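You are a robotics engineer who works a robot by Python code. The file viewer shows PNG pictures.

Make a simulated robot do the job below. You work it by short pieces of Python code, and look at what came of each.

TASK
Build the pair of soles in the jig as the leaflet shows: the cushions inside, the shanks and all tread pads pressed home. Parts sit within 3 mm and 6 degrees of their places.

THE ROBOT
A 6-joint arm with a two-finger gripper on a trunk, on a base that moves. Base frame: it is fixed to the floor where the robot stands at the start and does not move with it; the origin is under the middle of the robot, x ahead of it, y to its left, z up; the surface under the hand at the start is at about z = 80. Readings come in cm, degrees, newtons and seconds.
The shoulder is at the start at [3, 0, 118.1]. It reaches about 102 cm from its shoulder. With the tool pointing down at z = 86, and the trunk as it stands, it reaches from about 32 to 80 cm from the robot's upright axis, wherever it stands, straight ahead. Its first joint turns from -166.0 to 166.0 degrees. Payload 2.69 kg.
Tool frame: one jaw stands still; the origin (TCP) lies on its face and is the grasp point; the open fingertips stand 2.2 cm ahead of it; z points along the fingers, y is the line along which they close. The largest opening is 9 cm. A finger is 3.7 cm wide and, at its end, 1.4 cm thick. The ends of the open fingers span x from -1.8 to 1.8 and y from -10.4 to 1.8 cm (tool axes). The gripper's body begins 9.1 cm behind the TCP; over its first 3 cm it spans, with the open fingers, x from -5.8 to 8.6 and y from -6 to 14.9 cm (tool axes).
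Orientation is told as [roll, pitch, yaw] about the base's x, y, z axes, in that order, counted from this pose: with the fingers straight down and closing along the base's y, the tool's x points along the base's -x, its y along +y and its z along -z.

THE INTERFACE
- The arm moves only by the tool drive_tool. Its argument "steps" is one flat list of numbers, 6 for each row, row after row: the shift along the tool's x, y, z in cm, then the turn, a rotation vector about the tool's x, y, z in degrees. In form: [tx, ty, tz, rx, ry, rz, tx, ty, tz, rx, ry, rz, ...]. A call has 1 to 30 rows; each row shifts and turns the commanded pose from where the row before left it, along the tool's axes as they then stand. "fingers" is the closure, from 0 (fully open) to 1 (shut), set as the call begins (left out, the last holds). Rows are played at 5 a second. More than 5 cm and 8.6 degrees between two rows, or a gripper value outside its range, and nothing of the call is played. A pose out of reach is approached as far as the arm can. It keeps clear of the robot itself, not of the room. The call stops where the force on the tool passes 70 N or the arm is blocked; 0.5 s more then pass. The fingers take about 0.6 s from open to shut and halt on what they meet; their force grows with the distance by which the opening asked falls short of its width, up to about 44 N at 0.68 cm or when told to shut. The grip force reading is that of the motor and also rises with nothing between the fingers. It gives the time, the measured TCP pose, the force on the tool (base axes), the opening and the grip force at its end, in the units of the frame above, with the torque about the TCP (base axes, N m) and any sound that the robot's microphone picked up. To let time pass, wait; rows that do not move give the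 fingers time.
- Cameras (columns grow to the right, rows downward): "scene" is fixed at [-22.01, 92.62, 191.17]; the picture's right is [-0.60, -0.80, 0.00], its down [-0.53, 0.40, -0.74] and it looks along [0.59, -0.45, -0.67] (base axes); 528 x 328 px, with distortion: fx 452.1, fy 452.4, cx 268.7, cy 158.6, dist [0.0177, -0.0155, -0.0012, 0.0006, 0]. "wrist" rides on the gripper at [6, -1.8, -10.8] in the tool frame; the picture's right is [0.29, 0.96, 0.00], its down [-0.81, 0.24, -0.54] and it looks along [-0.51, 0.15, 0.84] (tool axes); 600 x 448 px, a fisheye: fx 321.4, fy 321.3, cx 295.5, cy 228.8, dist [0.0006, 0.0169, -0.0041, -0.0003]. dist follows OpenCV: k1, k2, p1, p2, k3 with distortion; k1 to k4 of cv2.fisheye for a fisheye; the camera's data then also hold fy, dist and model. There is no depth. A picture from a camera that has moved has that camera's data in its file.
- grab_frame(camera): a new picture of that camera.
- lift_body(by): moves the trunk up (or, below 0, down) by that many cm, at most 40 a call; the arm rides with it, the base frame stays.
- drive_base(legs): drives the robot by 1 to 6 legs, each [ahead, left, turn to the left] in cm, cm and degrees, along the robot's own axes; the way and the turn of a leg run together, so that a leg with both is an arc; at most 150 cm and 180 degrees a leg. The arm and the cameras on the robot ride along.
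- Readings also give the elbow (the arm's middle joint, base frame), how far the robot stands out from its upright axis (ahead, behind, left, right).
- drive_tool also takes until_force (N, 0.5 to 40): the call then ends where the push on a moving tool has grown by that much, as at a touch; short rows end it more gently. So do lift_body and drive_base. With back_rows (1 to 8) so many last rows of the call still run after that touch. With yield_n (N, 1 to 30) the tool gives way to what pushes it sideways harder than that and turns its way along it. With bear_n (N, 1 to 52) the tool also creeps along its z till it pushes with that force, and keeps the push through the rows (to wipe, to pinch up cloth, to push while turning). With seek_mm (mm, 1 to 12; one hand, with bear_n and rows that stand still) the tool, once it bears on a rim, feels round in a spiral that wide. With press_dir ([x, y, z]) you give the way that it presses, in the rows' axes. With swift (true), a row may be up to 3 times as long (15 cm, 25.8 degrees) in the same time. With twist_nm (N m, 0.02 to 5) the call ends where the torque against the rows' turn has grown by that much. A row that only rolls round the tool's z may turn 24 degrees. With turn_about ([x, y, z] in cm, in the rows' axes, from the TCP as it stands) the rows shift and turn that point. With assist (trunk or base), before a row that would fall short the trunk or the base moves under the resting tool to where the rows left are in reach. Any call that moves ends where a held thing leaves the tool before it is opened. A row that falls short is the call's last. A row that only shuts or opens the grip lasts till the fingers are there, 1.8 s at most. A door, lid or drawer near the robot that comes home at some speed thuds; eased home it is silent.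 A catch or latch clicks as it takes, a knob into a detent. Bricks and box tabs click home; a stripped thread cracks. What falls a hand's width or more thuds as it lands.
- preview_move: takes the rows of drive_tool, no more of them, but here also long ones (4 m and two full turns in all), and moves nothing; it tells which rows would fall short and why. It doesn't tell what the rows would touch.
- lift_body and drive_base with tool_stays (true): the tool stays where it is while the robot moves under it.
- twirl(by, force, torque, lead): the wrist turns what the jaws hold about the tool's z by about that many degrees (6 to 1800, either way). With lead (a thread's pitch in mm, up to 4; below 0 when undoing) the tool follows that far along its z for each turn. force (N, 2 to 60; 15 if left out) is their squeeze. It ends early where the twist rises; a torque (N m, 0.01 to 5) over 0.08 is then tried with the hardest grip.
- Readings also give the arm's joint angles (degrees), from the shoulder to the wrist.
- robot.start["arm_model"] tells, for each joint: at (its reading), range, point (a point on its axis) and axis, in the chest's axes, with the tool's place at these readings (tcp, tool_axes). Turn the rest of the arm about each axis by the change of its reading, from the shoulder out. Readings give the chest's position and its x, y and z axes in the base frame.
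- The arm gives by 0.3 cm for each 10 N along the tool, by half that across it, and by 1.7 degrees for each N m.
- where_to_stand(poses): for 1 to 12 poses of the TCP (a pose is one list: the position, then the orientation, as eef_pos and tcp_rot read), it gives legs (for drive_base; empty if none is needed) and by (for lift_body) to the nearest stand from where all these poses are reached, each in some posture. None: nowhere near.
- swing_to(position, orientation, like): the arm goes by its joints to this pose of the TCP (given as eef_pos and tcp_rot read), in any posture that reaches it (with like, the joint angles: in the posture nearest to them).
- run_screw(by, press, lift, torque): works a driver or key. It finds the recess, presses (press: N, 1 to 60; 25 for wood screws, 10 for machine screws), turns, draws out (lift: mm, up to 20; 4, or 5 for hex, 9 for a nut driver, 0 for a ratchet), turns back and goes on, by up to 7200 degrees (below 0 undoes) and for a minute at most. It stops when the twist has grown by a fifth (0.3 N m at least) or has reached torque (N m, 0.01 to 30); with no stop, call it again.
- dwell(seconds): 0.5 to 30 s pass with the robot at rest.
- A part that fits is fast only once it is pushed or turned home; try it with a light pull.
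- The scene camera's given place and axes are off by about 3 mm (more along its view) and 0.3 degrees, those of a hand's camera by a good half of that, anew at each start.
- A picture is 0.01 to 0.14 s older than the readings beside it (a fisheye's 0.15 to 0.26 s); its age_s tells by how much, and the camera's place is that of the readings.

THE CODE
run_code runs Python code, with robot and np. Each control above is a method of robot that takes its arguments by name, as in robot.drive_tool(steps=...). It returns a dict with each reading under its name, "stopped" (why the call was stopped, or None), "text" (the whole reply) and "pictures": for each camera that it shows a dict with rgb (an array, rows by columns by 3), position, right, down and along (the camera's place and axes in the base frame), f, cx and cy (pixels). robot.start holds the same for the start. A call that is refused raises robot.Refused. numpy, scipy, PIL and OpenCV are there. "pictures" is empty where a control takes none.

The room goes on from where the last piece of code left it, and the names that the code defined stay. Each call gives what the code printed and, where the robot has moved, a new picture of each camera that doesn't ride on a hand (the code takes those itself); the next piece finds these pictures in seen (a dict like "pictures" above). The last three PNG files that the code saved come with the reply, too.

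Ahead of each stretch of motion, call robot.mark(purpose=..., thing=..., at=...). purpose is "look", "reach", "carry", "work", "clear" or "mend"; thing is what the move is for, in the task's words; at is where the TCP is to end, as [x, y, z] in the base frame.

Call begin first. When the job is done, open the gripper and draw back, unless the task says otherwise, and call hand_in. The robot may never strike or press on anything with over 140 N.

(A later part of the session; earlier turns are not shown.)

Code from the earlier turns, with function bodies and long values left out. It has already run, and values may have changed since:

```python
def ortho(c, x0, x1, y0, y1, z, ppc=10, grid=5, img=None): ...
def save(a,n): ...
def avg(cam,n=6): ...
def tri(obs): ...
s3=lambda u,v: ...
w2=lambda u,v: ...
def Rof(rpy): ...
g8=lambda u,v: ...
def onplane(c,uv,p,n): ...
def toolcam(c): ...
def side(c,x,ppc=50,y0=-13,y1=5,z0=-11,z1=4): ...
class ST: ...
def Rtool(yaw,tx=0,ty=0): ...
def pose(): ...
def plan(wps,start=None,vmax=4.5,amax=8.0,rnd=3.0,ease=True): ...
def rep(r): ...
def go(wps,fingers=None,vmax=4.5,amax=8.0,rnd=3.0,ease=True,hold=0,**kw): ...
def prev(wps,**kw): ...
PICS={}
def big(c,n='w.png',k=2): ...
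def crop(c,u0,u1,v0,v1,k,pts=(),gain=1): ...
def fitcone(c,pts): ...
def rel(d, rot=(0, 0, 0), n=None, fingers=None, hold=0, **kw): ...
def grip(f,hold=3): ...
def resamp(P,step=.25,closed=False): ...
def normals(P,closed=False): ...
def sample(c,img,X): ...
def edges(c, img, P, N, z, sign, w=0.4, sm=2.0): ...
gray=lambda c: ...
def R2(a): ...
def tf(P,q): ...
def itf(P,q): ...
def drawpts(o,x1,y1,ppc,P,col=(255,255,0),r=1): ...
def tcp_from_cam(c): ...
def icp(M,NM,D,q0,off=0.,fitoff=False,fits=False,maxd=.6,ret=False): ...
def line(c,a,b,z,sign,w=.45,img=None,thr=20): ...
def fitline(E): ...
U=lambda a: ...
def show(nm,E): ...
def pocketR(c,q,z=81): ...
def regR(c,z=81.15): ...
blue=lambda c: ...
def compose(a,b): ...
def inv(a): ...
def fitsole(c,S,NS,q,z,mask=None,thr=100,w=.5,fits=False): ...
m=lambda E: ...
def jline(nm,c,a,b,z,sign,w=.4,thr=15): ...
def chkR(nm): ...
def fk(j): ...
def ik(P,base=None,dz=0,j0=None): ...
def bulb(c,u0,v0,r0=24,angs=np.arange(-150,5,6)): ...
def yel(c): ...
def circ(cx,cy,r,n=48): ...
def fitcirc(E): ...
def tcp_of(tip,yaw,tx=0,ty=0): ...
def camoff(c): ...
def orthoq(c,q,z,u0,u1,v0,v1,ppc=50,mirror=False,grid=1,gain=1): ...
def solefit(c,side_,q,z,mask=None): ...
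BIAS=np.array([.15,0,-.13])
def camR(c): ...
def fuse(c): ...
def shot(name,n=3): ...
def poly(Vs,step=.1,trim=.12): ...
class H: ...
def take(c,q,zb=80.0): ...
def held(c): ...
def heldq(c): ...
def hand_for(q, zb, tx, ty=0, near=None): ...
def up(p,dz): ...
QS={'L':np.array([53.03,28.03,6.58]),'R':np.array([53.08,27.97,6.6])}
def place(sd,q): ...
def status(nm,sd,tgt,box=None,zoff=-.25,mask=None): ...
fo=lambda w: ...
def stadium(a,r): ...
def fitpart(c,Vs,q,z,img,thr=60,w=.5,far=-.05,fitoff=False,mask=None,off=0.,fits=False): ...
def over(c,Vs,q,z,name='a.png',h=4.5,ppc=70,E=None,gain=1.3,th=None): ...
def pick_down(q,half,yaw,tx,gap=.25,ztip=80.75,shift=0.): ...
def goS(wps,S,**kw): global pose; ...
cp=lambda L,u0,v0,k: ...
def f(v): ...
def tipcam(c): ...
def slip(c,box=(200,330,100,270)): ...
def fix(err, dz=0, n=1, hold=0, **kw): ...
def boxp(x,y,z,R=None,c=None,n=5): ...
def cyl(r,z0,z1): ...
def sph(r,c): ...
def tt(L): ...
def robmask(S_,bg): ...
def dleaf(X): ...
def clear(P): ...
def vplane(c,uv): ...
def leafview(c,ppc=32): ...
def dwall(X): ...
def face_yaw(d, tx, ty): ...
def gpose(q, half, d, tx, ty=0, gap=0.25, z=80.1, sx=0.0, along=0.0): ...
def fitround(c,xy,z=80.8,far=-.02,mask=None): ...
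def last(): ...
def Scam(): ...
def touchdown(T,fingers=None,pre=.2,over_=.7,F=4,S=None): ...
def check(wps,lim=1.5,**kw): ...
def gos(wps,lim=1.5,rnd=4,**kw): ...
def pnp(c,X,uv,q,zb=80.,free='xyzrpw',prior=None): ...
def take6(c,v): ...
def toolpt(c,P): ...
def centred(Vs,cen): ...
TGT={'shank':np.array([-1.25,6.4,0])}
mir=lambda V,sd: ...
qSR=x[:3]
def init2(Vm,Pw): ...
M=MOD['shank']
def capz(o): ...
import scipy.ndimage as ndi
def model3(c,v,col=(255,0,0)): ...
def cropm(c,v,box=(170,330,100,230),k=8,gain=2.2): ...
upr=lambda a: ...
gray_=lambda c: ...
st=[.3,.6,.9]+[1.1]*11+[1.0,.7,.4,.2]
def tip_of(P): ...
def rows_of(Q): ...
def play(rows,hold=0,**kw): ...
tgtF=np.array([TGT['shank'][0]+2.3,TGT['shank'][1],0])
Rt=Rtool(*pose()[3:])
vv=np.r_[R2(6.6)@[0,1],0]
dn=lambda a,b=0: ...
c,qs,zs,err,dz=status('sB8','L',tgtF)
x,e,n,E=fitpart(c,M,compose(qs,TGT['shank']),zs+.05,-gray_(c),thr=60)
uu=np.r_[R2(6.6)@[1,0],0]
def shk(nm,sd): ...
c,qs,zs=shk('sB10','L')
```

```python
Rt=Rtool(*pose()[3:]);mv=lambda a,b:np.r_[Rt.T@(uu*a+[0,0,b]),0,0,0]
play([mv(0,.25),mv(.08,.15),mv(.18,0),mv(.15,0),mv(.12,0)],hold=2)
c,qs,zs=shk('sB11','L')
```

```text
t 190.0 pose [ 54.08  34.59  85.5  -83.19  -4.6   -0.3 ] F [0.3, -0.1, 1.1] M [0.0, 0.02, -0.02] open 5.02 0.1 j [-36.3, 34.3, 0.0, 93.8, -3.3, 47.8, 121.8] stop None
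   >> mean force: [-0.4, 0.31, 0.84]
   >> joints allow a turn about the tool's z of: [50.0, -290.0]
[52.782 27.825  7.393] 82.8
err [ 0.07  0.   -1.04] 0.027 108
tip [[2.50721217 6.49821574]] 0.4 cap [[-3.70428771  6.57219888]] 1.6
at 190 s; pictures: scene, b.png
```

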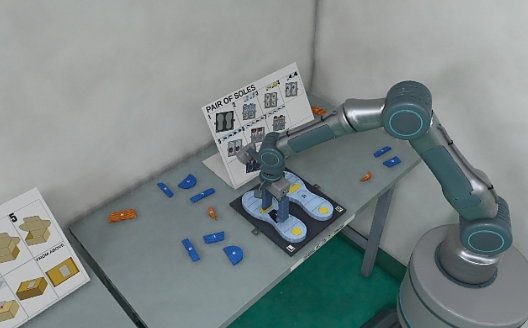

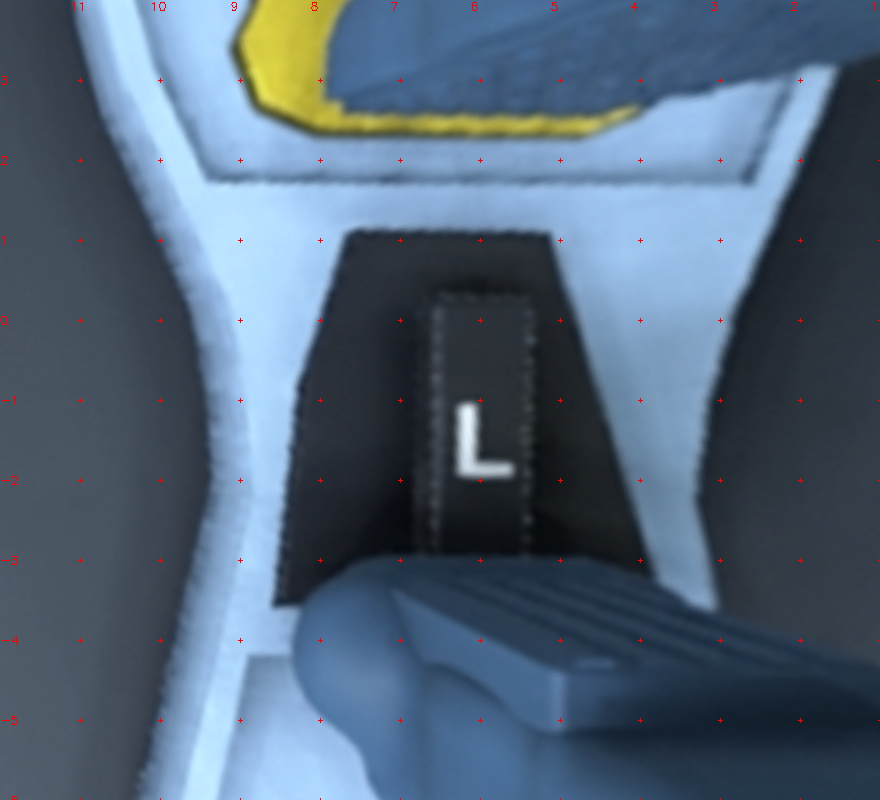

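```python
robot.mark(purpose='work',thing='left shank',at=[56.4,34.9,85.8])
play([mv(.1,.4),mv(.7,.35),mv(1.0,0),mv(.5,-.1)]+[mv(0,-.25)]*7,until_force=30)
c,qs,zs=shk('sB12','L')
```

```text
t 192.9 pose [ 56.63  34.88  85.45 -83.29  -3.    -0.2 ] F [-1.1, -0.6, 22.4] M [-0.18, 1.3, 0.03] open 5.06 1.9 j [-34.9, 37.9, 0.0, 87.5, -1.9, 51.9, 119.2] stop None
   >> joints allow a turn about the tool's z of: [50.0, -290.0]
   >> heard: snap
[52.871 27.935  7.7  ] 82.87980329927603
err [ 0.03 -0.02 -1.55] 0.027 39
tip [[4.87962089 6.37974692]] 0.27 cap [[-1.33729082  6.47014649]] 1.65
at 193 s; pictures: scene, b.png
```

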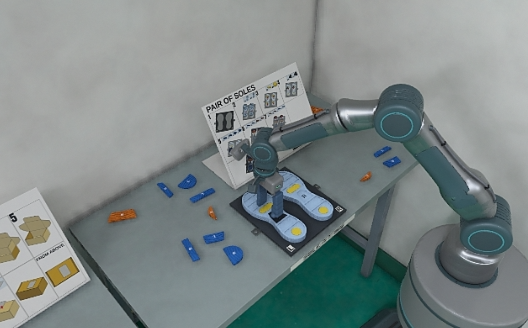

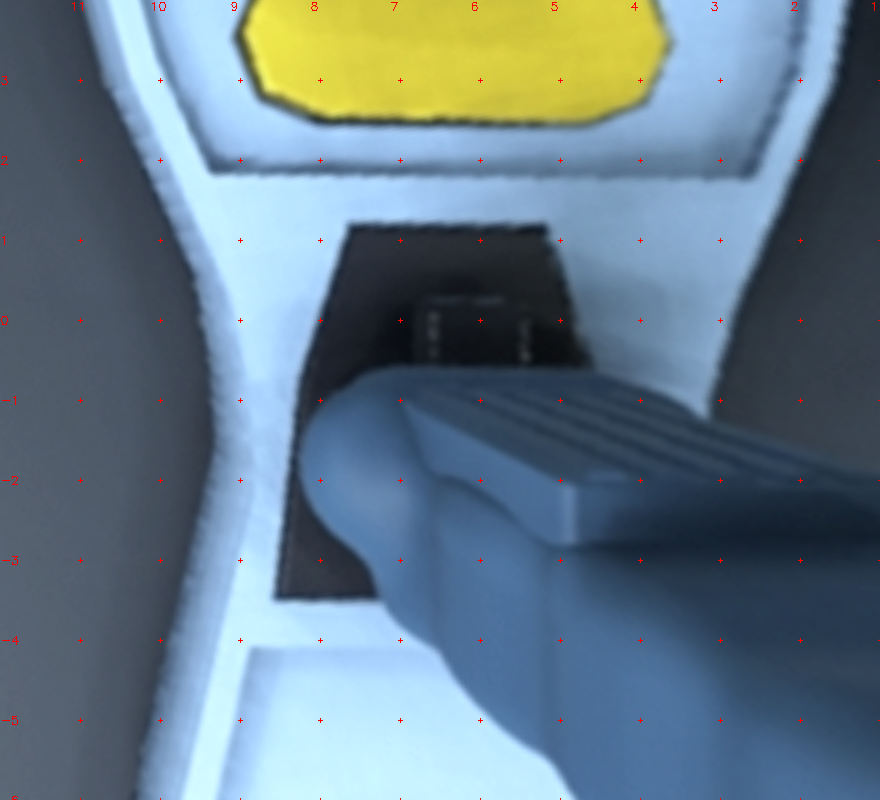

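```python
MR=mir(M,'R')[::-1]
print(qSR)
def shank_pose(q,gap,tx,z): 
    p=tf([[2.3+gap,0]],q)[0];return np.r_[np.r_[p,z]-Rtool(q[2]-90,tx)@[0,0,2.2]-BIAS,q[2]-90,tx,0]
T=shank_pose(qSR,.5,-3,80.0);print(T,clear(T))
robot.mark(purpose='reach',thing='right shank',at=list(map(float,T[:3])))
P=pose()
gos([up(P,4.5),[62,5,90,-76,-3,0],up(T,5)-[3,-2,0,0,0,0],up(T,2.0)],hold=2)
c=shot('sR0');x,e,n,E=fitpart(c,MR,qSR,80.3,-gray_(c),thr=60);print(x,e,n);qSR=x[:3]
over(c,MR,qSR,80.3,'a.png',E=E);big(c,'b.png')
```

```text
[ 75.665 -16.657  23.078]
[ 77.98499705 -15.60457775  82.32698498 -66.922       -3.           0.        ] (np.float64(6.4), 'lamp', np.float64(6.2), 'wrist')
rows 15 leaf 0.1 lamp wall 6.2 wrist ikerr 0 jmin [-34.8  28.2  49.7  -1.9  52.   53.6] jmax [ 12.6  58.5  96.8   1.9  69.5 119.1]
Traceback (most recent call last):
  File "code114", line 8, in <module>
    gos([up(P,4.5),[62,5,90,-76,-3,0],up(T,5)-[3,-2,0,0,0,0],up(T,2.0)],hold=2)
    ~~~^^^^^^^^^^^^^^^^^^^^^^^^^^^^^^^^^^^^^^^^^^^^^^^^^^^^^^^^^^^^^^^^^^^^^^^^
  File "code64", line 9, in gos
    check(wps,lim,rnd=rnd);return go(wps,rnd=rnd,**kw)
    ~~~~~^^^^^^^^^^^^^^^^^
  File "code64", line 7, in check
    assert a[0]>=lim and b[2]>=lim and em<.05 and np.abs(Js[:,5]).max()<170 and Js[:,4].min()>8 and Js[:,2].max()<146.5,'path not safe'
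           ^^^^^^^^^^^^^^^^^^^^^^^^^^^^^^^^^^^^^^^^^^^^^^^^^^^^^^^^^^^^^^^^^^^^^^^^^^^^^^^^^^^^^^^^^^^^^^^^^^^^^^^^^^^^
AssertionError: path not safe
at 193 s; pictures: none, as the robot has not moved
```

```python
W=[up(P,4.5),[60,-4,90,-90,-3,0],[70,-15,87.5,-80,-3,0],up(T,2.0)]
try: check(W,rnd=6)
except AssertionError as e: print(e)
from scipy.interpolate import CubicHermiteSpline
def slide_path(q):
    # centre path, from the shank to the table edge
    pts=np.array([q[:2],[66,-14.2],[55.5,-9.6],[44.3,-9.85]]);ang=np.radians([q[2]-12,-27,-7,6.7])
    s=np.r_[0,np.cumsum(np.linalg.norm(np.diff(pts,axis=0),axis=1))]
    sp=CubicHermiteSpline(s,pts,-np.c_[np.cos(ang),np.sin(ang)])
    ss=np.linspace(0,s[-1],200);C=sp(ss);D=-sp(ss,1);chi=np.degrees(np.arctan2(D[:,1],D[:,0]))
    gam=np.interp(ss,[0,4,11,22,27,s[-1]],[-12,-14,-12,-3,2,0]);return ss,C,chi,chi-gam
ss,C,chi,psi=slide_path(qSR)
for i in range(0,200,14): 
    Pp=shank_pose(np.r_[C[i],psi[i]],.2,-3,80);print(round(ss[i],1),np.round(C[i],1),round(chi[i]),round(psi[i]),'rad',round(1/np.radians(np.gradient(psi,ss)[i]),1),clear(Pp))
o=ortho(PICS['w0'],36,82,-24,4,80,20,2)
for i in range(0,200,11): drawpts(o,82,4,20,resamp(tf(MR,np.r_[C[i],psi[i]]),.2,True),(255,0,0),1)
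save(o,'a.png')
```

```text
rows 16 leaf 5.8 lamp wall 6.2 wrist ikerr 0 jmin [-34.8  25.1  49.7  -1.9  50.   53.6] jmax [ 12.9  58.5 102.    1.9  69.5 119.1]
0.0 [ 75.7 -16.7] 11 23 rad -8.0 (np.float64(6.4), 'lamp', np.float64(6.1), 'wrist')
2.3 [ 73.4 -16.8] -5 9 rad -10.7 (np.float64(7.3), 'cam', np.float64(5.4), 'lamp')
4.6 [ 71.1 -16.3] -16 -2 rad -13.7 (np.float64(7.7), 'cam', np.float64(3.6), 'lamp')
6.9 [ 68.9 -15.6] -23 -10 rad -22.2 (np.float64(8.4), 'cam', np.float64(2.8), 'lamp')
9.2 [ 66.7 -14.6] -26 -14 rad -45.9 (np.float64(9.4), 'cam', np.float64(3.0), 'lamp')
11.5 [ 64.7 -13.5] -29 -17 rad -36.3 (np.float64(9.9), 'fix', np.float64(3.6), 'lamp')
13.8 [ 62.6 -12.3] -29 -19 rad -223.5 (np.float64(10.4), 'fix', np.float64(4.5), 'lamp')
16.1 [ 60.6 -11.3] -26 -18 rad 52.4 (np.float64(11.2), 'fix', np.float64(6.0), 'lamp')
18.4 [ 58.4 -10.3] -20 -14 rad 22.6 (np.float64(10.8), 'lamp', np.float64(8.1), 'lamp')
20.7 [56.3 -9.7] -11 -7 rad 14.5 (np.float64(10.1), 'lamp', np.float64(10.7), 'lamp')
23.0 [54.  -9.5] -4 -2 rad 73.2 (np.float64(10.6), 'lamp', np.float64(12.4), 'lamp')
25.3 [51.7 -9.4] 0 -1 rad 124.5 (np.float64(12.1), 'lamp', np.float64(13.1), 'lamp')
27.6 [49.4 -9.4] 3 1 rad 38.2 (np.float64(13.8), 'lamp', np.float64(13.7), 'lamp')
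29.9 [47.1 -9.6] 5 4 rad 48.0 (np.float64(15.5), 'lamp', np.float64(14.5), 'lamp')
32.1 [44.8 -9.8] 6 6 rad 64.0 (np.float64(17.3), 'lamp', np.float64(15.1), 'lamp')
at 193 s; pictures: a.png
```

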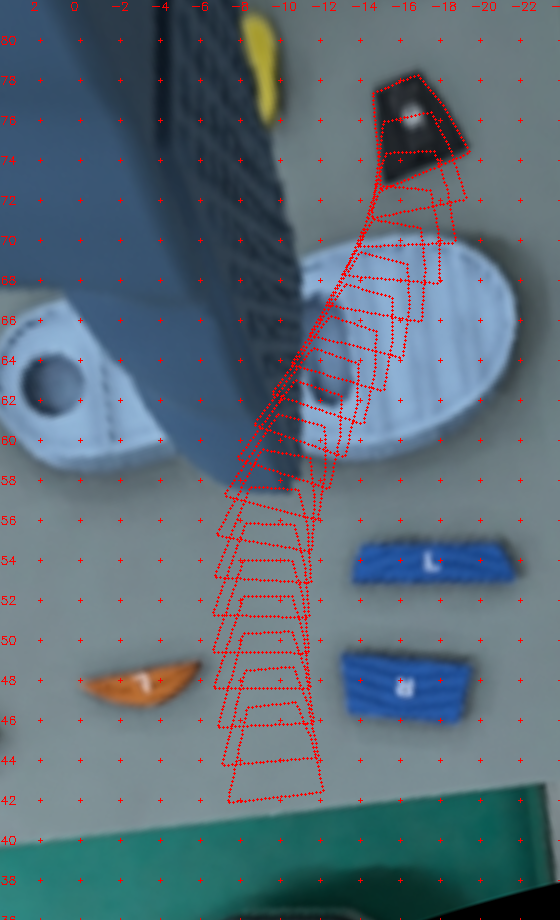

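```python
gos(W,rnd=6,hold=2)
c=shot('sR0');x,e,n,E=fitpart(c,MR,qSR,80.3,-gray_(c),thr=60);print(x,e,n);qSR=x[:3]
over(c,MR,qSR,80.3,'a.png',E=E);big(c,'b.png')
```

```text
rows 16 leaf 5.8 lamp wall 6.2 wrist ikerr 0 jmin [-34.8  25.1  49.7  -1.9  50.   53.6] jmax [ 12.9  58.5 102.    1.9  69.5 119.1]
t 197.2 pose [ 77.88 -15.76  83.52 -67.2   -4.3   -0.1 ] F [0.1, -0.5, -0.2] M [0.0, -0.01, 0.03] open 5.01 0.0 j [12.9, 56.2, 0.0, 54.9, 2.7, 65.0, 53.1] stop None
   >> mean force: [0.18, -0.01, 0.19]
   >> joints allow a turn about the tool's z of: [120.0, -220.0]
[ 75.662 -16.419  23.177   0.      1.   ] 0.011 141
at 197 s; pictures: scene, a.png, b.png
```

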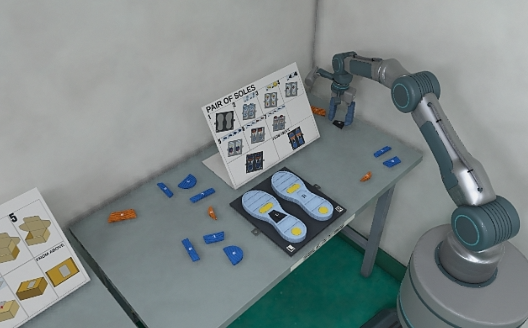

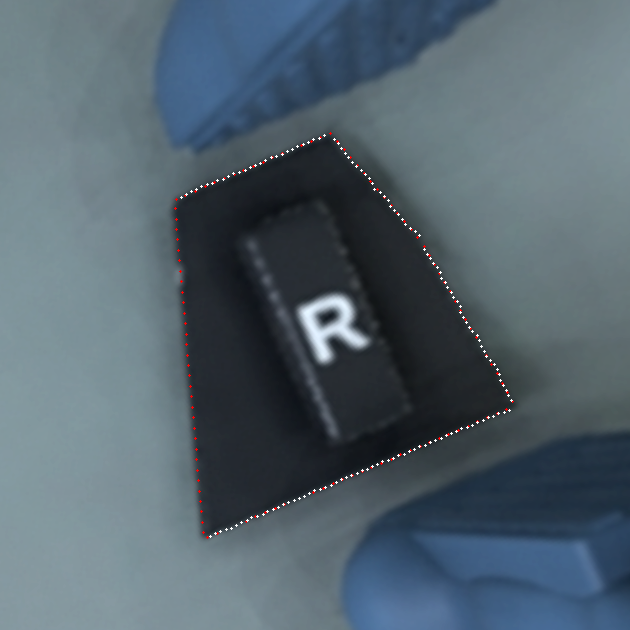

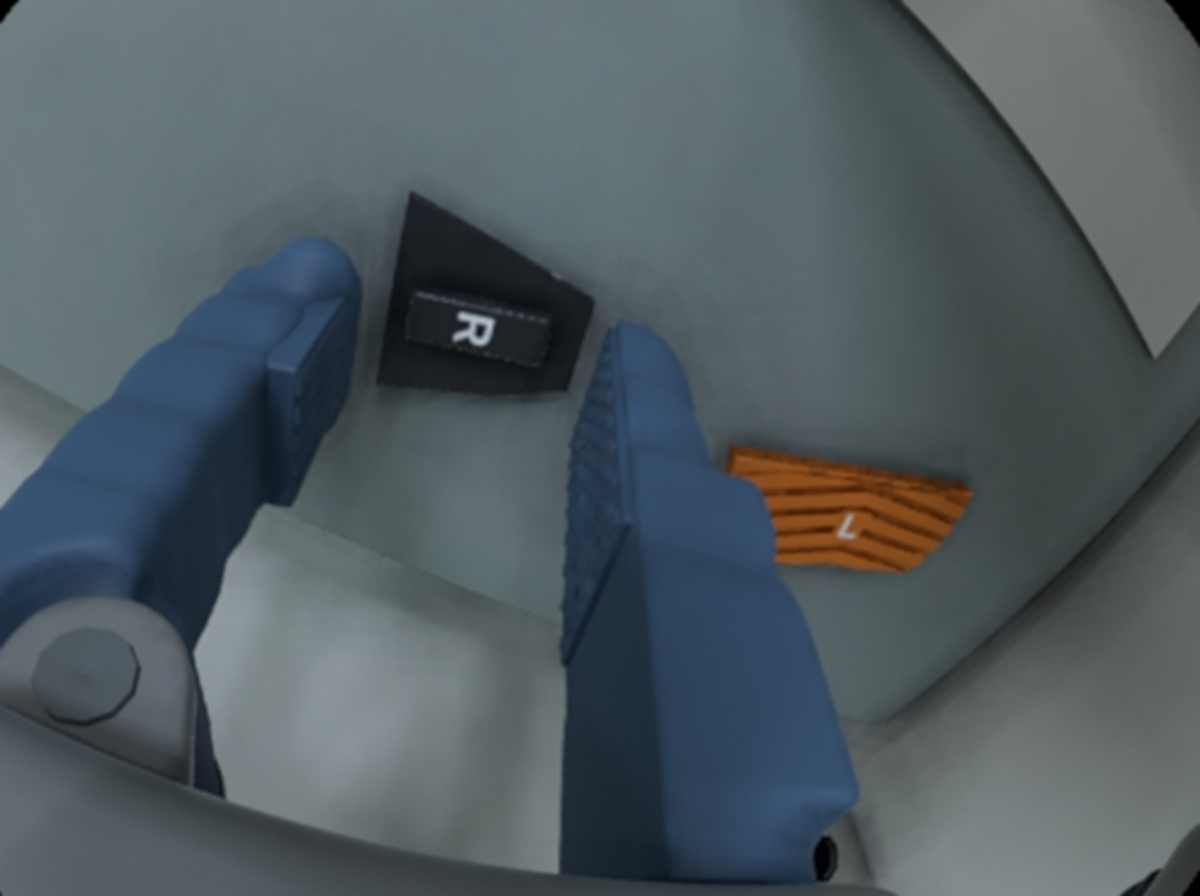

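```python
S=Scam();t=tipcam(c);print('tip',itf([t[:2]],qSR),t[2])
T=shank_pose(qSR,.42,-3,80.0)
Q=[S,up(T,.75),up(T,.45),up(T,.2),up(T,-.05),up(T,-.3),up(T,-.55),up(T,-.67)]
r=play(rows_of(Q),until_force=3,back_rows=1)
assert 'touch' in r['text'] and pose()[2]<82.6
def slide_path(q):
    pts=np.array([q[:2],[66,-14.2],[55.5,-9.9],[44.3,-10.3]]);ang=np.radians([q[2]-12,-26,-6,6.7])
    s=np.r_[0,np.cumsum(np.linalg.norm(np.diff(pts,axis=0),axis=1))]
    sp=CubicHermiteSpline(s,pts,-np.c_[np.cos(ang),np.sin(ang)])
    ss=np.linspace(0,s[-1],200);C=sp(ss);D=-sp(ss,1);chi=np.degrees(np.arctan2(D[:,1],D[:,0]))
    gam=np.interp(ss,[0,4,11,22,27,s[-1]],[-12,-14,-12,-3,2,0]);return ss,C,chi,ndi.gaussian_filter1d(chi-gam,3,mode='nearest')
ss,C,chi,psi=slide_path(qSR)
at=lambda s:np.r_[np.interp(s,ss,C[:,0]),np.interp(s,ss,C[:,1]),np.interp(s,ss,psi)]
st=np.cumsum([0,.3,.5,.7,.8,.9,1,1.1]+[1.2]*11+[1,.7,.4]);print(st[-1])
Q=[T]+[shank_pose(at(s),.2,-3,80.0) for s in st]
print(min(clear(q)[0] for q in Q),min(clear(q)[2] for q in Q))
robot.mark(purpose='work',thing='right shank',at=list(map(float,Q[-1][:3])))
play(rows_of(Q),hold=2)
c=shot('sR1');x,e,n,E=fitpart(c,MR,at(st[-1]),80.3,-gray_(c),thr=60);print(x,e,n,'planned',at(st[-1]));qSR=x[:3]
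t=tipcam(c);print('tip',itf([t[:2]],qSR),t[2]);big(c,'b.png')
```

```text
tip [[ 2.61356022 -0.33563463]] 81.26777512732792
t 199.1 pose [ 77.94 -15.34  82.15 -66.5   -3.1   -0.1 ] F [-1.7, -0.5, 1.5] M [0.03, -0.01, 0.0] open 5.01 0.1 j [12.3, 57.8, 0.0, 53.8, 1.8, 65.7, 53.3] stop stopped in row 7: the force on the tool changed by as much as was asked; the commanded pose now lies on the row's line, as far along as the tool got
   >> joints allow a turn about the tool's z of: [110.0, -220.0]
   >> stopped in row 7: the force on the tool changed by as much as was asked; the commanded pose now lies on the row's line, as far along as the tool got
Traceback (most recent call last):
  File "code117", line 5, in <module>
    assert 'touch' in r['text'] and pose()[2]<82.6
           ^^^^^^^^^^^^^^^^^^^^^^^^^^^^^^^^^^^^^^^
AssertionError
at 199 s; pictures: scene
```

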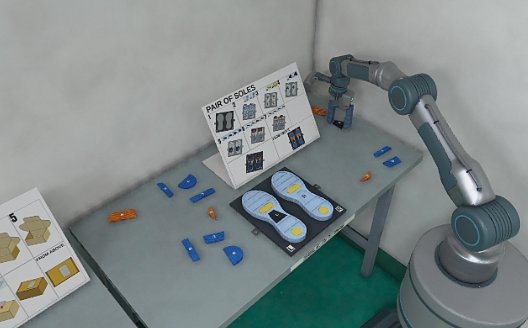

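```python
def slide_path(q):
    pts=np.array([q[:2],[66,-14.2],[55.5,-9.9],[44.3,-10.3]]);ang=np.radians([q[2]-12,-26,-6,6.7])
    s=np.r_[0,np.cumsum(np.linalg.norm(np.diff(pts,axis=0),axis=1))]
    sp=CubicHermiteSpline(s,pts,-np.c_[np.cos(ang),np.sin(ang)])
    ss=np.linspace(0,s[-1],200);C=sp(ss);D=-sp(ss,1);chi=np.degrees(np.arctan2(D[:,1],D[:,0]))
    gam=np.interp(ss,[0,4,11,22,27,s[-1]],[-12,-14,-12,-3,2,0]);return ss,C,chi,ndi.gaussian_filter1d(chi-gam,3,mode='nearest')
ss,C,chi,psi=slide_path(qSR)
at=lambda s:np.r_[np.interp(s,ss,C[:,0]),np.interp(s,ss,C[:,1]),np.interp(s,ss,psi)]
st=np.cumsum([0,.3,.5,.7,.8,.9,1,1.1]+[1.2]*11+[1,.7,.4]);print(st[-1])
Q=[up(T,.08)]+[shank_pose(at(s),.2,-3,80.0) for s in st]
print(min(clear(q)[0] for q in Q),min(clear(q)[2] for q in Q));assert min(clear(q)[2] for q in Q)>2
robot.mark(purpose='work',thing='right shank',at=list(map(float,Q[-1][:3])))
play(rows_of(Q),hold=2)
c=shot('sR1');x,e,n,E=fitpart(c,MR,at(st[-1]),80.3,-gray_(c),thr=60);print(x,e,n,'planned',at(st[-1]));qSR=x[:3]
t=tipcam(c);print('tip',itf([t[:2]],qSR),t[2]);big(c,'b.png')
```

```text
20.59999999999999
6.2 3.2
t 203.9 pose [ 58.33 -10.22  82.2  -95.    -3.6    0.  ] F [4.1, -1.9, 4.7] M [0.03, 0.14, 0.03] open 5.01 0.0 j [10.9, 30.5, 0.0, 106.9, 0.6, 38.8, 83.6] stop None
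   >> mean force: [4.66, -2.28, 7.06]
   >> joints allow a turn about the tool's z of: [90.0, -250.0]
[ 56.237 -10.178  -9.621   0.      1.   ] 0.039 44 planned [56.15204993 -9.98749172 -5.06867798]
tip [[2.34253288 0.33214088]] 79.92320348074888
at 204 s; pictures: scene, b.png
```

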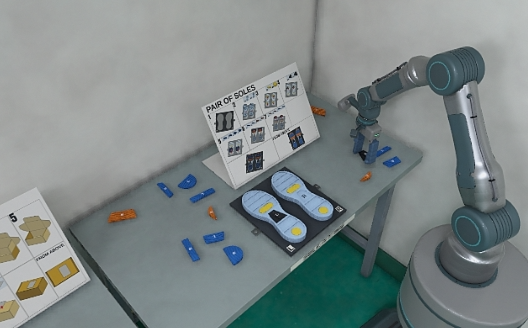

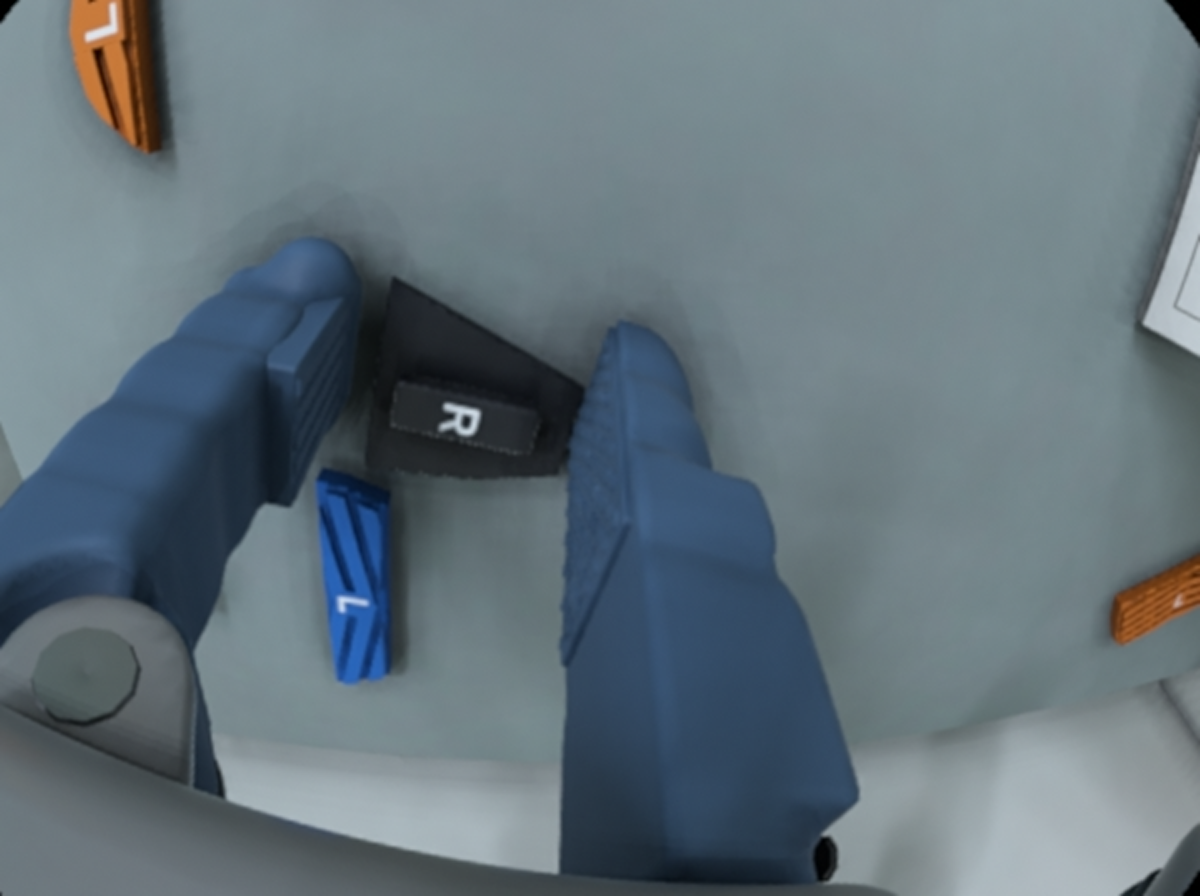

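```python
q0=np.array([56.0,-11.4,-5.]);x,e,n,E=fitpart(c,MR,q0,80.25,-gray_(c),thr=60,w=.7);x,e,n,E=fitpart(c,MR,x[:3],80.25,-gray_(c),thr=60);print(x,e,n);qSR=x[:3]
t=tipcam(c);print('tip',itf([t[:2]],qSR),t[2])
o=ortho(c,42,62,-24,0,80,45,1);drawpts(o,62,0,45,resamp(tf(MR,qSR),.2,True),(255,0,0),1);save(o,'a.png')
save(ortho(PICS['w0'],42,62,-24,0,80,45,1),'b.png')
```

```text
[ 56.033 -11.328  -4.926   0.      1.   ] 0.027 101
tip [[2.46635594 1.30255616]] 79.92320348074888
at 204 s; pictures: a.png, b.png
```

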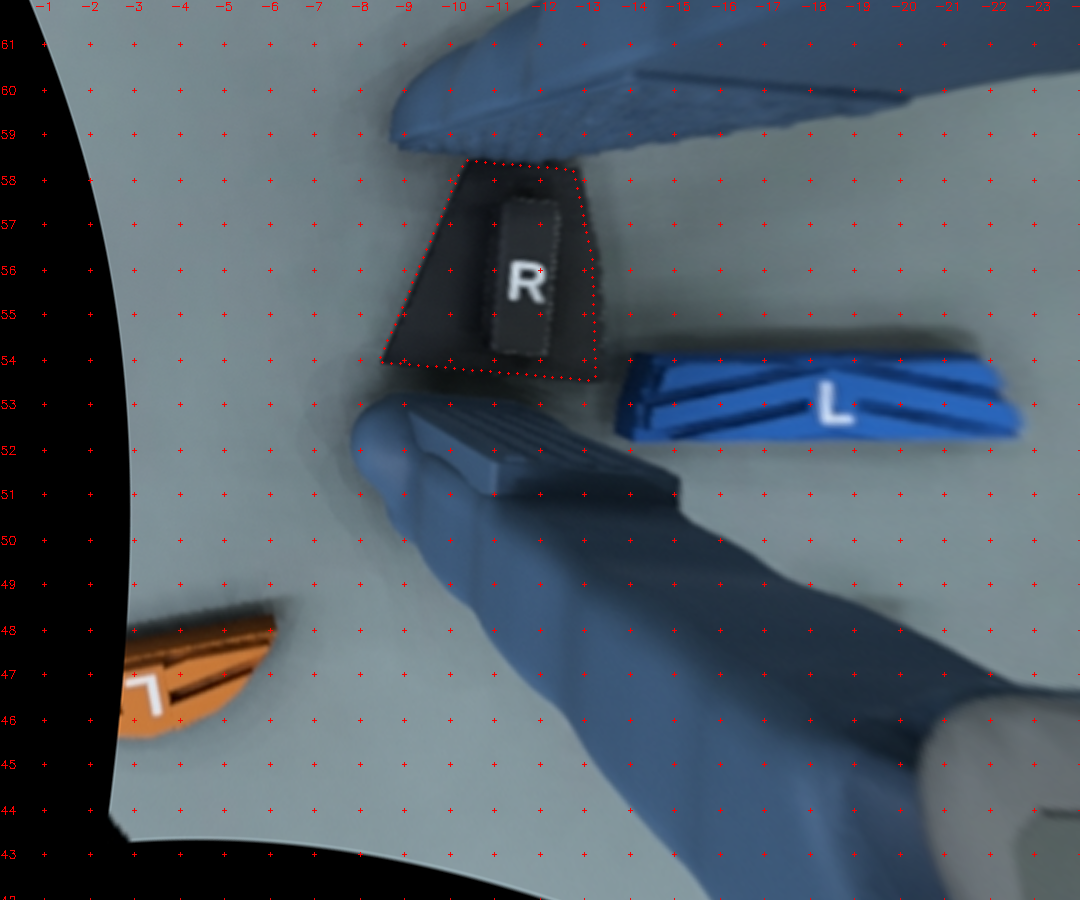

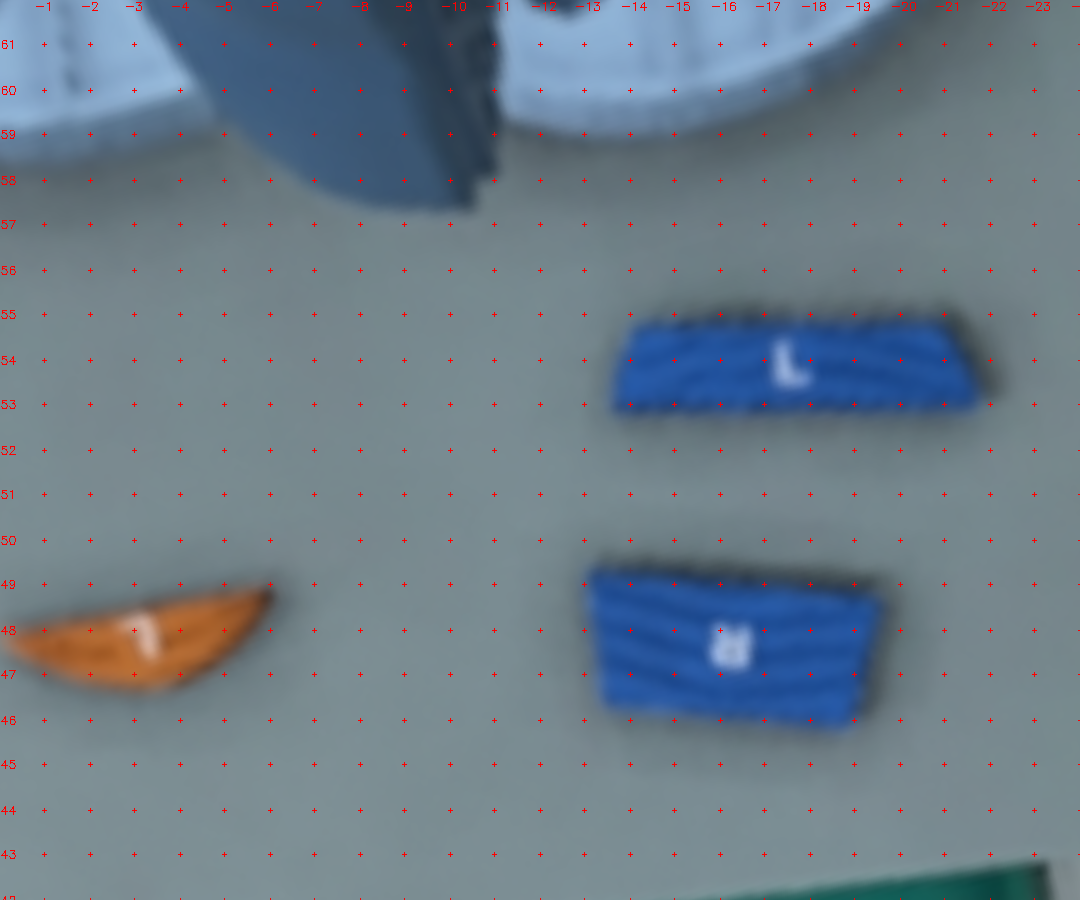

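```python
pts=np.array([qSR[:2],[53.4,-10.75],[50,-10.1],[44.7,-10.25]]);ang=np.radians([qSR[2]-2,-15,-5,6.7])
s_=np.r_[0,np.cumsum(np.linalg.norm(np.diff(pts,axis=0),axis=1))]
sp=CubicHermiteSpline(s_,pts,-np.c_[np.cos(ang),np.sin(ang)]);ss=np.linspace(0,s_[-1],200);C=sp(ss);D=-sp(ss,1);psi=ndi.gaussian_filter1d(np.degrees(np.arctan2(D[:,1],D[:,0])),8,mode='nearest')
st=np.cumsum([.3,.5,.6,.7,.8,.9,1,1,1,1,1,1,.8,.55]);st=np.r_[st,s_[-1]];print(st,np.round(psi[::20]))
S=Scam();z=tip_of(S)[2]+BIAS[2]
Q=[S,shank_pose(compose(qSR,np.array([0,.8,0])),.35,-3.6,z+.08),shank_pose(compose(qSR,np.array([0,.1,0])),.35,-3.6,z+.1)]+[shank_pose(at(s),.17,-3.6,z+.1) for s in st]
robot.mark(purpose='work',thing='right shank',at=list(map(float,Q[-1][:3])))
play(rows_of(Q),hold=2)
c=shot('sR2');x,e,n,E=fitpart(c,MR,at(st[-1]),80.25,-gray_(c),thr=60,w=.7);x,e,n,E=fitpart(c,MR,x[:3],80.25,-gray_(c),thr=60);print(x,e,n,'planned',at(st[-1]));qSR=x[:3]
t=tipcam(c);print('tip',itf([t[:2]],qSR),t[2]);big(c,'a.png');save(orthoq(c,qSR,80,-7,4,-6,8,60),'b.png')
```

```text
[ 0.3         0.8         1.4         2.1         2.9         3.8         4.8         5.8         6.8         7.8         8.8         9.8        10.6
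 11.15       11.45939227] [ -8. -12. -15. -14. -11.  -7.  -3.   0.   3.   5.]
t 207.9 pose [ 46.88  -9.85  82.25 -83.4   -3.2    0.1 ] F [-0.6, 1.3, 3.5] M [-0.01, -0.04, 0.02] open 5.01 0.1 j [13.8, 19.3, 0.0, 127.0, 2.5, 30.4, 67.5] stop None
   >> mean force: [1.58, 0.89, 4.28]
   >> joints allow a turn about the tool's z of: [100.0, -240.0]
[ 44.802 -10.594   6.934   0.      1.   ] 0.019 116 planned [ 44.7        -10.25         6.43467647]
tip [[2.4506189 0.4638444]] 79.97418470982969
at 208 s; pictures: scene, a.png, b.png
```

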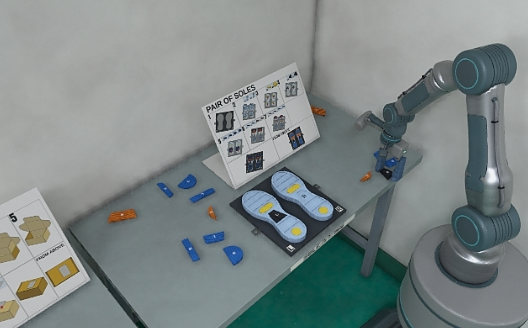

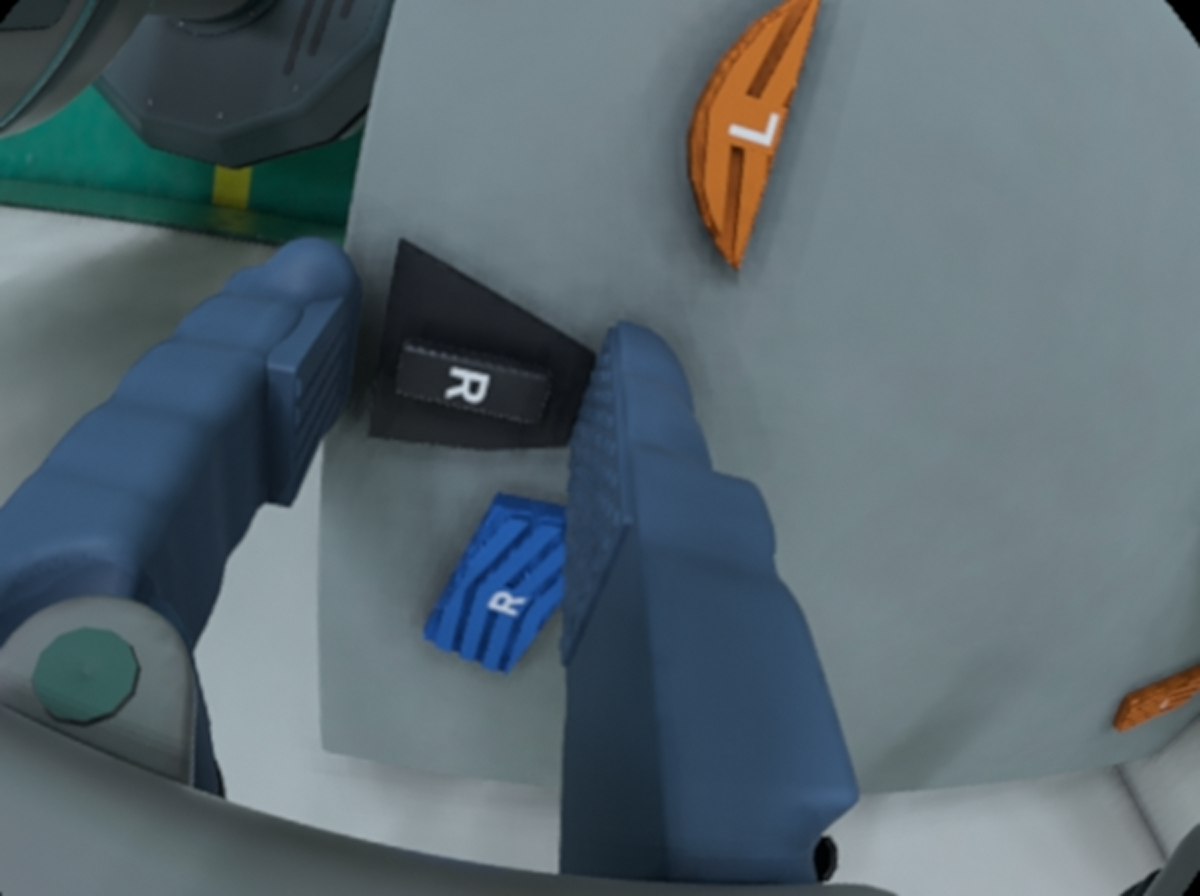

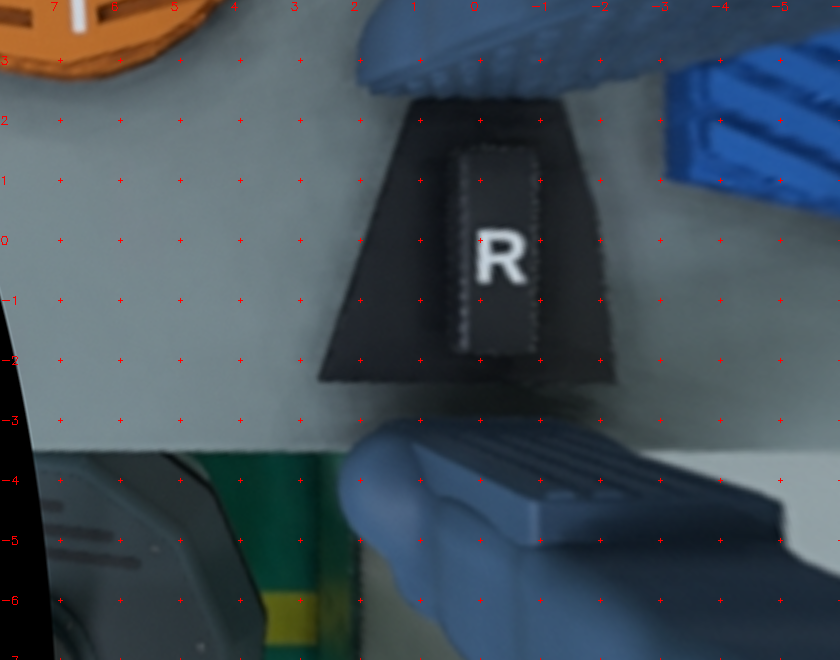

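```python
P=pose();T0=tip_of(P);u=np.r_[R2(6.9)@[1,0],0];vv=np.r_[R2(6.9)@[0,1],0]
Q=[P]+[tcp_of(T0-u*s-vv*v,P[3],tx,P[5]) for s,v,tx in [(0,.3,-3.2),(.3,.35,-3.2),(.7,.35,-3.5),(1.05,.35,-5.5),(1.3,.35,-8),(1.45,.35,-11.5),(1.48,.35,-15),(1.48,.35,-18.5),(1.48,.35,-21)]]
for q in Q[-3:]: print(ik(q))
assert ik(Q[-1])[0][4]>6 and ik(Q[-1])[0][2]<146
play(rows_of(Q),hold=2)
c=shot('sR3');t=tipcam(c);q0=np.r_[t[:2]-R2(6.9)@[2.55,0.1],6.9]
x,e,n,E=fitpart(c,MR,q0,80.25,-gray_(c),thr=60);print(x,e,n);qSR=x[:3]
k=toolpt(c,capz(c['opening']));print('tip',itf([t[:2]],qSR),t[2],'cap',itf([k[:2]],qSR),k[2])
save(cropm(c,None,box=(130,330,90,270),k=5,gain=1.6),'a.png')
save(orthoq(c,qSR,80,-7,4,-6,8,60),'b.png')
```

```text
(array([ 18. ,  14.9, 136.7,  23.4,  16. ,  43.6]), 0.0)
(array([ 19. ,  14.2, 139.1,  39.1,  12.8,  27.1]), 0.0)
(array([ 19.8,  13.9, 140.7,  55.4,  11.3,  10.2]), 0.0)
t 210.1 pose [ 44.84 -10.41  82.11 -83.6  -21.3   -0.  ] F [1.4, 0.4, 2.7] M [0.01, -0.05, -0.01] open 5.01 0.0 j [20.0, 13.5, 0.0, 141.6, 59.4, 10.8, 6.3] stop None
   >> mean force: [0.36, 0.5, 1.94]
   >> joints allow a turn about the tool's z of: [170.0, -180.0]
[ 43.261 -10.789   6.664   0.      1.   ] 0.018 82
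tip [[2.59075718 0.20422228]] 79.91779211590361 cap [[-3.69404073  0.22722801]] 79.28715319198122
at 210 s; pictures: scene, a.png, b.png
```

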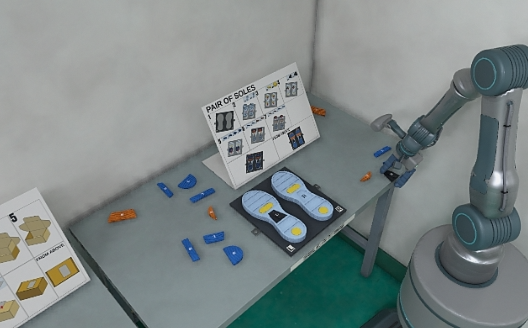

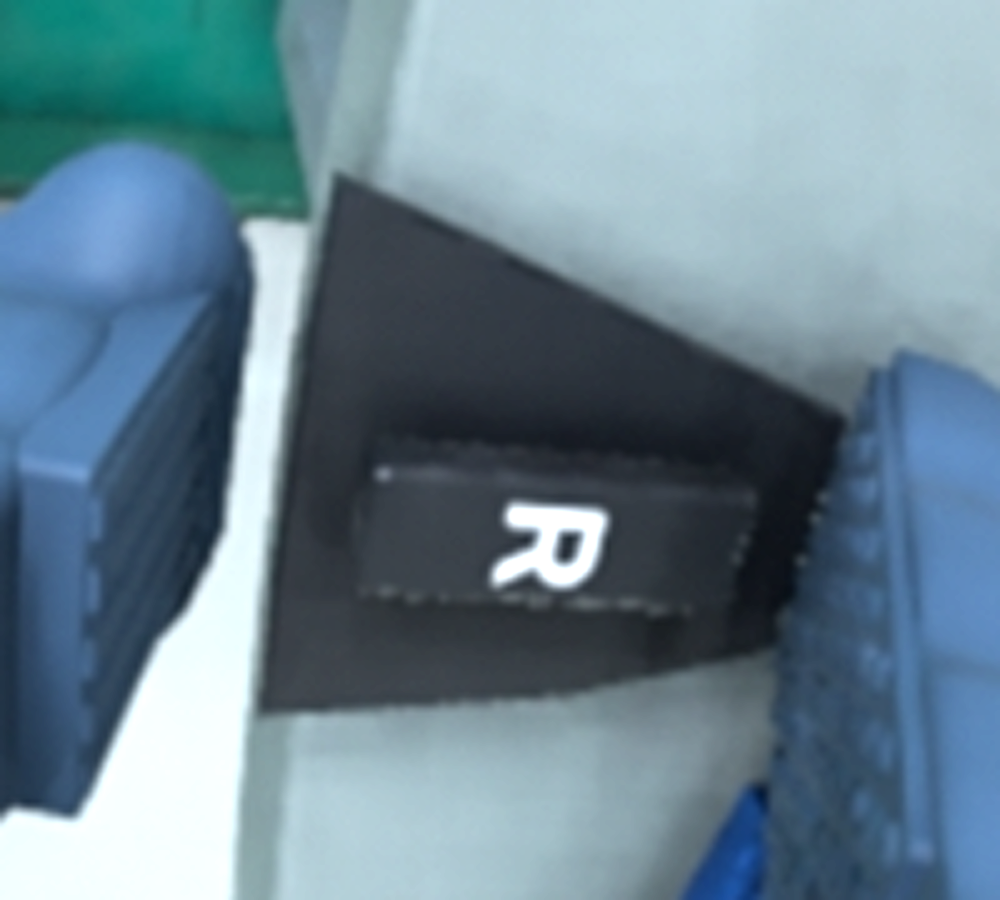

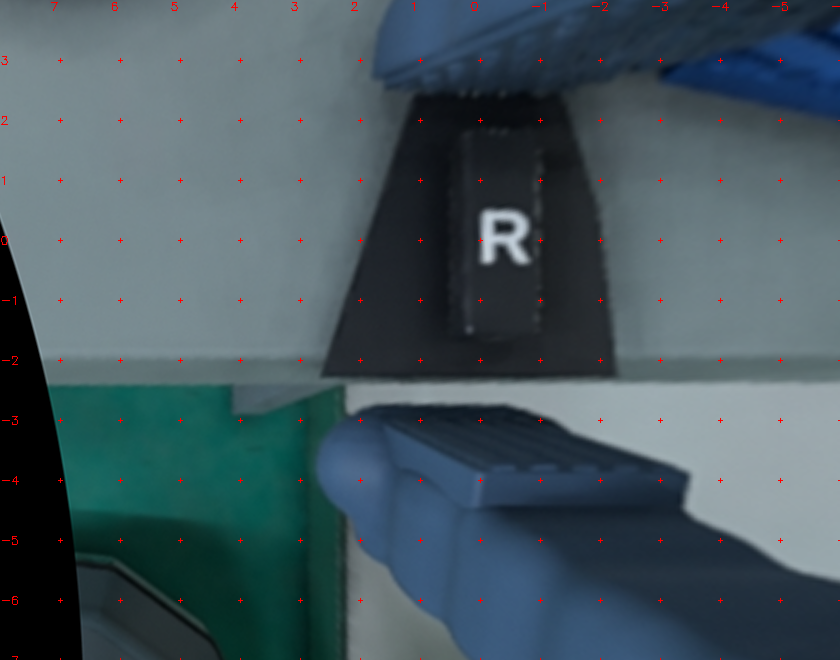

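```python
rel(-u*.55+[0,0,-.03],n=2,hold=1)
robot.mark(purpose='reach',thing='right shank',at=list(map(float,pose()[:3])))
grip(fo(3.95),4)
c=shot('sR4')
save(np.hstack([cropm(PICS['sR3'],None,box=(130,330,90,270),k=5,gain=1.6),cropm(c,None,box=(130,330,90,270),k=5,gain=1.6)]),'a.png')
```

```text
t 210.9 pose [ 44.41 -10.54  82.04 -83.6  -21.3   -0.  ] F [1.4, 1.6, 1.7] M [-0.03, -0.08, 0.04] open 5.01 0.0 j [20.4, 13.2, 0.0, 142.2, 60.7, 10.9, 4.4] stop None
   >> joints allow a turn about the tool's z of: [170.0, -180.0]
t 212.0 pose [ 44.36 -10.57  82.04 -83.5  -21.4   -0.  ] F [1.8, 1.3, 3.6] M [-0.03, -0.04, 0.03] open 4.12 9.5 j [20.5, 13.2, 0.0, 142.2, 61.3, 10.9, 3.7] stop None
   >> mean force: [1.37, 1.05, 3.31]
   >> joints allow a turn about the tool's z of: [170.0, -180.0]
at 212 s; pictures: scene, a.png
```

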